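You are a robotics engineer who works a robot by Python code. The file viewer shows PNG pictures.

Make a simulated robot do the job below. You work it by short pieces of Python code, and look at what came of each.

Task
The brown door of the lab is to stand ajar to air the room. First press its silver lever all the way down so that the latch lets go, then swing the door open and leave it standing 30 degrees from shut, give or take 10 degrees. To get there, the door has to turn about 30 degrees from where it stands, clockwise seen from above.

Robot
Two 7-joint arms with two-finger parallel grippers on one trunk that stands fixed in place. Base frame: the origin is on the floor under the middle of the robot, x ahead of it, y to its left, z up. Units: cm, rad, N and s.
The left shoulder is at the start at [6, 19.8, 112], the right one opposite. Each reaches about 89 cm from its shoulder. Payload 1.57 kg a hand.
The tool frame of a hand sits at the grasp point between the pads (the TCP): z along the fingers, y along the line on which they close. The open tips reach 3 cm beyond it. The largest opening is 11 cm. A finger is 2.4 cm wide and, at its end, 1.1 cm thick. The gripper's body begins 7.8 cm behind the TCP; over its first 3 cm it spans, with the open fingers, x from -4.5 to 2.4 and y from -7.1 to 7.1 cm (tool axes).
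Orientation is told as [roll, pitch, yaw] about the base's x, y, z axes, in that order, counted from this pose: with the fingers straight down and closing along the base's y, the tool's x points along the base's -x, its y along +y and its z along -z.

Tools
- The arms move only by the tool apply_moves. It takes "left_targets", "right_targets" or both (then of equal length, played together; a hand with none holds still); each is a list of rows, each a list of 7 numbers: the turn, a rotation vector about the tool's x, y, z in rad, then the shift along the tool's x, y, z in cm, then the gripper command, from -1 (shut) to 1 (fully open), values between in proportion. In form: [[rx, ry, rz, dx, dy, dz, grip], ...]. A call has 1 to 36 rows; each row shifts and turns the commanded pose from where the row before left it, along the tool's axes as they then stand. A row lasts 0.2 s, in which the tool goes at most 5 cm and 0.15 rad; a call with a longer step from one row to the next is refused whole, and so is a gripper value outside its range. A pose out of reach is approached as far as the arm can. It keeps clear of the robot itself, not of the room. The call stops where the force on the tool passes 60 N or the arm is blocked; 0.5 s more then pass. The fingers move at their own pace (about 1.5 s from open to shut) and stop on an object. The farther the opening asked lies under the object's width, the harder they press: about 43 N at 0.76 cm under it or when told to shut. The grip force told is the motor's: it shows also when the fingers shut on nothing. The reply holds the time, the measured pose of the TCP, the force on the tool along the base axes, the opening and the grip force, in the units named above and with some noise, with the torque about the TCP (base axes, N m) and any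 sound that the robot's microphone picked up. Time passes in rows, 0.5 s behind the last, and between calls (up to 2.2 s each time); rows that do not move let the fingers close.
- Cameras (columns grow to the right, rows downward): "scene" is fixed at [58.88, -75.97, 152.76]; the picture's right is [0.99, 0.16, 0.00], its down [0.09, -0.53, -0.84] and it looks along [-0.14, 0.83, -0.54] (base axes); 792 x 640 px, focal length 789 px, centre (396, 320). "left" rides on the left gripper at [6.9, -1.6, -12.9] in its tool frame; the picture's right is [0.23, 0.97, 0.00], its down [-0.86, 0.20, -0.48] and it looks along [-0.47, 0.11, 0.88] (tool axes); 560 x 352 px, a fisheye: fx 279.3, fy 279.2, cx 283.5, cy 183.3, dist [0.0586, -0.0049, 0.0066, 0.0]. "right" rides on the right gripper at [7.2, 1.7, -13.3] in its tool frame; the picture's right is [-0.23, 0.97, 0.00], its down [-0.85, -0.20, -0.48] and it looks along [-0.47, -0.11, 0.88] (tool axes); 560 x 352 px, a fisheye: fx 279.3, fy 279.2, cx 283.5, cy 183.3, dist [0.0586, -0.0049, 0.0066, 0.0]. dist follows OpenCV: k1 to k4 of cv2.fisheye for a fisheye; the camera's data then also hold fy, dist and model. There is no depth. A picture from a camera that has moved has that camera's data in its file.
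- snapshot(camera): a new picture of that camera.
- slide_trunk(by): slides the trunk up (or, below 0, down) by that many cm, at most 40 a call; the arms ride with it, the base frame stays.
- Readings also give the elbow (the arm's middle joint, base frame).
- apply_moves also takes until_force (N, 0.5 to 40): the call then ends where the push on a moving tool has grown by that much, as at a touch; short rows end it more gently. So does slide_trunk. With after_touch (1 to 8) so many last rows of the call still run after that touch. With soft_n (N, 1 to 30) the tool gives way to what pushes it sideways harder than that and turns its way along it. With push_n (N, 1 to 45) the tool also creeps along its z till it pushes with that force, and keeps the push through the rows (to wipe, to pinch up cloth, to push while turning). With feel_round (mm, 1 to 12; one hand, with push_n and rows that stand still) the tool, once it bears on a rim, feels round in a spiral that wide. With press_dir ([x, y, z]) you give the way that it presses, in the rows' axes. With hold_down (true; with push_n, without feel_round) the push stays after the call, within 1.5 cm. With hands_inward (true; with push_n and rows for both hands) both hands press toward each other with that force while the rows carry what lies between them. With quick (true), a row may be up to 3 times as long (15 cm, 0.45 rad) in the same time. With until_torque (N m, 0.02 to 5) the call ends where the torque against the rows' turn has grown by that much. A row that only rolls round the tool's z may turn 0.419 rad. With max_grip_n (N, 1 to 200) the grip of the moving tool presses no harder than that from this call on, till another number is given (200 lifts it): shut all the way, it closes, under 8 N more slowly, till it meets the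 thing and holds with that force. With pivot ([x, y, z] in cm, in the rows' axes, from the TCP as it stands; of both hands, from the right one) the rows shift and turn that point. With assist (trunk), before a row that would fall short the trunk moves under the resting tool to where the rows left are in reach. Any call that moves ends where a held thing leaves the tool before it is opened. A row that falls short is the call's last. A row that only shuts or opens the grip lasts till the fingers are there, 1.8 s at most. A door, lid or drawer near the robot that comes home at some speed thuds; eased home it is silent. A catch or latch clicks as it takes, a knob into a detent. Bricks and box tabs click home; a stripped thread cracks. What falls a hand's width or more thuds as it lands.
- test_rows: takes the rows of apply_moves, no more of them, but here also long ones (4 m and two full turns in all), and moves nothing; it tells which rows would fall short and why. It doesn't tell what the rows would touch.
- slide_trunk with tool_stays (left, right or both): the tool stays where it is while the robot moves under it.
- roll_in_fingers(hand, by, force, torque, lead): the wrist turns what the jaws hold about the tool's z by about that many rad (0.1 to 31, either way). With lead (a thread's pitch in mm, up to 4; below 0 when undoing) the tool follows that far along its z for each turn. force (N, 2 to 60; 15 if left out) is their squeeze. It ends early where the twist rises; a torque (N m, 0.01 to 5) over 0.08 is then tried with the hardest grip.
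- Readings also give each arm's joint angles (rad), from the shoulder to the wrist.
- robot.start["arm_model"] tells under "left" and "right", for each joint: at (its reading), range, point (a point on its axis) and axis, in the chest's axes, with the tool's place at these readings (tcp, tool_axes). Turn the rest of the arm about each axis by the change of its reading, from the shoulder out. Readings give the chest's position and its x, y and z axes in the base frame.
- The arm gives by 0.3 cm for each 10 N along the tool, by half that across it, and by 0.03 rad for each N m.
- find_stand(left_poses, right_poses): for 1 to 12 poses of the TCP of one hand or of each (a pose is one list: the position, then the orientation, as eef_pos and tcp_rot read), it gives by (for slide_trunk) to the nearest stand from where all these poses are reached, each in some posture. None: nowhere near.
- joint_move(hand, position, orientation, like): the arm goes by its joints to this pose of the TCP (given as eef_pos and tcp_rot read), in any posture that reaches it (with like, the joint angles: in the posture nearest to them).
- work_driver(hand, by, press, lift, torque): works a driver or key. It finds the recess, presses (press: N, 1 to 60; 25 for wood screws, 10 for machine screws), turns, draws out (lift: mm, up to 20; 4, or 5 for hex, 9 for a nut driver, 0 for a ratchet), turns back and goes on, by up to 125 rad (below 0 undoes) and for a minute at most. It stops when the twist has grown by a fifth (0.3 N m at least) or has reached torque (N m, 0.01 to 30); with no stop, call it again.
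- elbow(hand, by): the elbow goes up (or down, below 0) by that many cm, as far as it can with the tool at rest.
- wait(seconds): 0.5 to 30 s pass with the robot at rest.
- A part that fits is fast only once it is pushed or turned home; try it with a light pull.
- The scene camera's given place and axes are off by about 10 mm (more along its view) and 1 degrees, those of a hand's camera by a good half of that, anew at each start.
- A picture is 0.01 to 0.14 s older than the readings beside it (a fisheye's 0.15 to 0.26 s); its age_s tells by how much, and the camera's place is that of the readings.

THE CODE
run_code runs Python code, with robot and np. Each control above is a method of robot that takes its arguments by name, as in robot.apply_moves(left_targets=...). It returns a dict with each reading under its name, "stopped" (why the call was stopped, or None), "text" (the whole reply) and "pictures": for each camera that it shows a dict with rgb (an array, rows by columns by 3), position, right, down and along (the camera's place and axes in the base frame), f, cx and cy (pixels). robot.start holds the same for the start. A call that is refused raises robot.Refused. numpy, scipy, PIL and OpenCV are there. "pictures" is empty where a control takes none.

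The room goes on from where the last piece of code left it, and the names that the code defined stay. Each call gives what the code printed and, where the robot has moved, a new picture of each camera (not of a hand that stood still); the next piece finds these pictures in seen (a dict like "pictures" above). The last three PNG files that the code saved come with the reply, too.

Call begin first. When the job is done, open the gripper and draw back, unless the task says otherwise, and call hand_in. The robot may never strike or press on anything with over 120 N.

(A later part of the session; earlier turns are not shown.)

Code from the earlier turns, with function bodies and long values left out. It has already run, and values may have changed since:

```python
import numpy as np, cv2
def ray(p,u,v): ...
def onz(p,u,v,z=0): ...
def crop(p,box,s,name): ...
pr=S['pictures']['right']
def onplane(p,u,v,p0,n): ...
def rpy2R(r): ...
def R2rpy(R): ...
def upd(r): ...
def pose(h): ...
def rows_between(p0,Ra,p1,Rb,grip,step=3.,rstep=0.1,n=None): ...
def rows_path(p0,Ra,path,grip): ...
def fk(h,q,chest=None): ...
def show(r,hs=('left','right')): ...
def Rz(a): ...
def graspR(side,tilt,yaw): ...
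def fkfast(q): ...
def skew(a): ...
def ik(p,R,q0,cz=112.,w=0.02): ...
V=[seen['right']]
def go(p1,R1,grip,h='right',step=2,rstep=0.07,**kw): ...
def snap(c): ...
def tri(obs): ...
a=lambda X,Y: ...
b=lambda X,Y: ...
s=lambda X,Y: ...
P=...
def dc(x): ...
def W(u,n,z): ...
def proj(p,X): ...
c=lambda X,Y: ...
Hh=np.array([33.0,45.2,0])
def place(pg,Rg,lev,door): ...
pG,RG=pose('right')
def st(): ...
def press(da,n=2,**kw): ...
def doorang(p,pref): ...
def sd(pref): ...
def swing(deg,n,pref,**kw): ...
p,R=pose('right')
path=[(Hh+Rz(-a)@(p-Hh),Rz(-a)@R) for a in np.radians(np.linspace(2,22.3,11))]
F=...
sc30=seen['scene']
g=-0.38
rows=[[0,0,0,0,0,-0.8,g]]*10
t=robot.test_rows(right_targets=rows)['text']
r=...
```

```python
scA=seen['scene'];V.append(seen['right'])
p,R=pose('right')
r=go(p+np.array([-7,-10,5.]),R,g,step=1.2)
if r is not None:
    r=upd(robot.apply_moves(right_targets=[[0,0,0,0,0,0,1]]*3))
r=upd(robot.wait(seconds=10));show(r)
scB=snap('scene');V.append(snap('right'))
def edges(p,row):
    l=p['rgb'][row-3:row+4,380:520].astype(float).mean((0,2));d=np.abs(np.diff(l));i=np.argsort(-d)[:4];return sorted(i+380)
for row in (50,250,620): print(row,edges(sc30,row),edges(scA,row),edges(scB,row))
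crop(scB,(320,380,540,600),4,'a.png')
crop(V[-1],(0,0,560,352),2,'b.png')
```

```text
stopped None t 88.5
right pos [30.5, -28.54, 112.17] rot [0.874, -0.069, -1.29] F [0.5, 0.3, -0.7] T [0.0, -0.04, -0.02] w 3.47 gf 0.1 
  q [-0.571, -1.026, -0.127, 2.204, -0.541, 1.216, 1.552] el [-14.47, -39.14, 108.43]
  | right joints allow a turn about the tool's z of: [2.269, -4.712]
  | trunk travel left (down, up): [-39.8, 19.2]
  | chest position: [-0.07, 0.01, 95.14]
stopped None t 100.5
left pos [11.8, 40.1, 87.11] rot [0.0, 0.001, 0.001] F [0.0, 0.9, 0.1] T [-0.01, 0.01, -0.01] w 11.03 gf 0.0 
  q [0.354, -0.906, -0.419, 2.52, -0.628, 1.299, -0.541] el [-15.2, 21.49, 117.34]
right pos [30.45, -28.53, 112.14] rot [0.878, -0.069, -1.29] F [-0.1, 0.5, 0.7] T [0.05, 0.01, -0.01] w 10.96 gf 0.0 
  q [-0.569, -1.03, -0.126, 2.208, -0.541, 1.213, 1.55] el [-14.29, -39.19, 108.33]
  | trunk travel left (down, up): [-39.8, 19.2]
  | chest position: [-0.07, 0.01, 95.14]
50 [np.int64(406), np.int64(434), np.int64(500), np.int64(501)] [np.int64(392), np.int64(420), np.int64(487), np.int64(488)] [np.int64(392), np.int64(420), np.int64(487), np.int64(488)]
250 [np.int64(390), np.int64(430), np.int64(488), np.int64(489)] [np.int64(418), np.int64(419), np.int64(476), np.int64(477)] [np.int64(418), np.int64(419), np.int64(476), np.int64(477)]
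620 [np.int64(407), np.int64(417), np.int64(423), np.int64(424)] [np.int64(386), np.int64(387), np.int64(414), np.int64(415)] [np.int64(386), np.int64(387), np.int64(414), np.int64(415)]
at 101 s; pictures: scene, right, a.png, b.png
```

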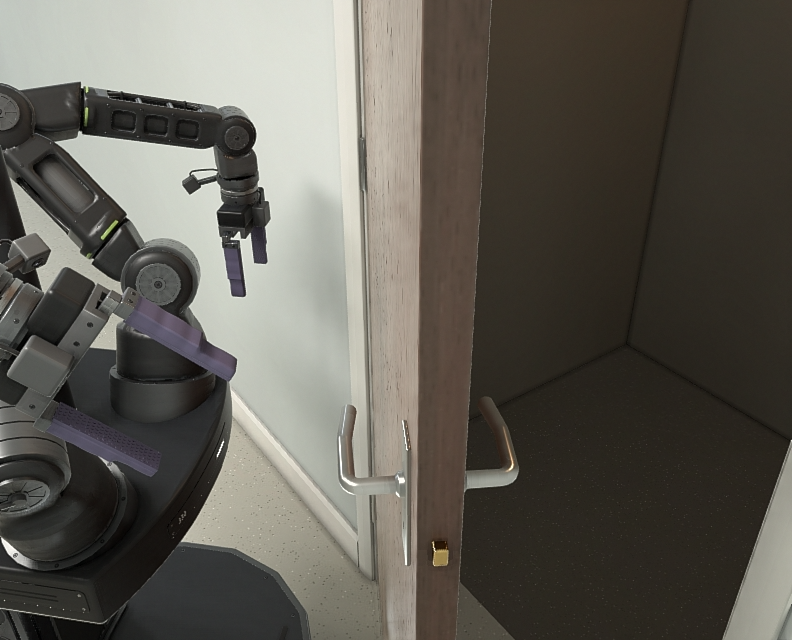

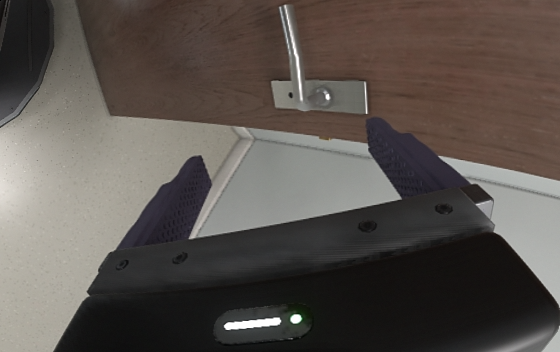

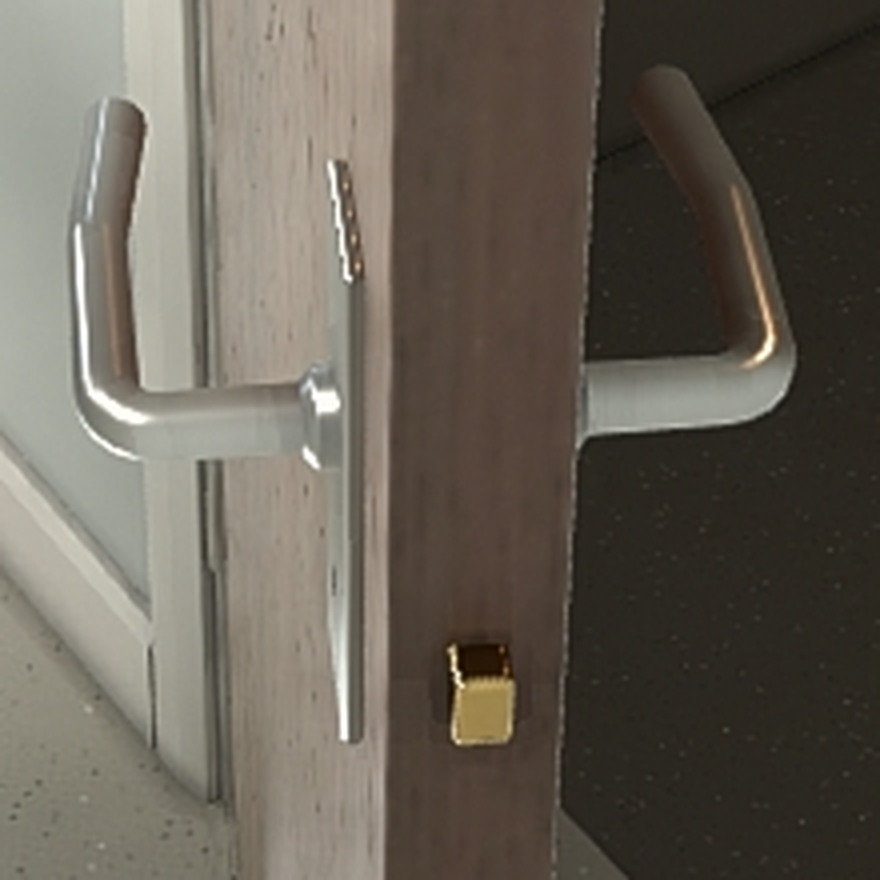

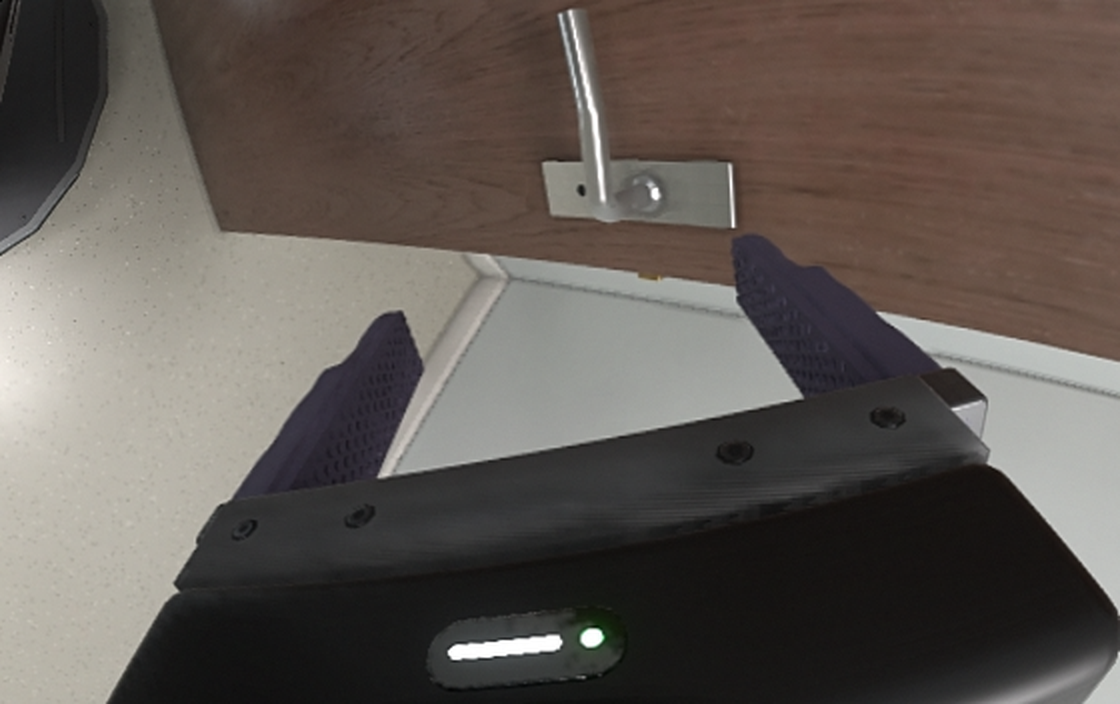

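```python
v=V[-1]
e1=onz(v,110,115,0.8);e2=onz(v,75,0,0.8)
print(e1,e2,'bottom edge heading',np.degrees(np.arctan2(*(e1-e2)[[1,0]])))
s1=onz(pr,348,148,0.8);s2=onz(pr,443,18,0.8);print('shut heading',np.degrees(np.arctan2(*(s1-s2)[[1,0]])))
tf,e=tri([(v,367,113.5),(scB,320+352/4-.5,380+280/4-.5)]);tf0,_=tri(P['tf'])
print(tf,e,'angle from plate corner',doorang(tf,tf0))
```

```text
[ 52.3  -29.49   0.8 ] [39.82 17.16  0.8 ] bottom edge heading -75.01616211426037
shut heading -44.9447492847099
[ 51.55 -25.79 107.61] [0. 0.] angle from plate corner 30.335946277792694
at 101 s; pictures: none, as the robot has not moved
```

Request:
hand_in()

```text
Handed in.
```

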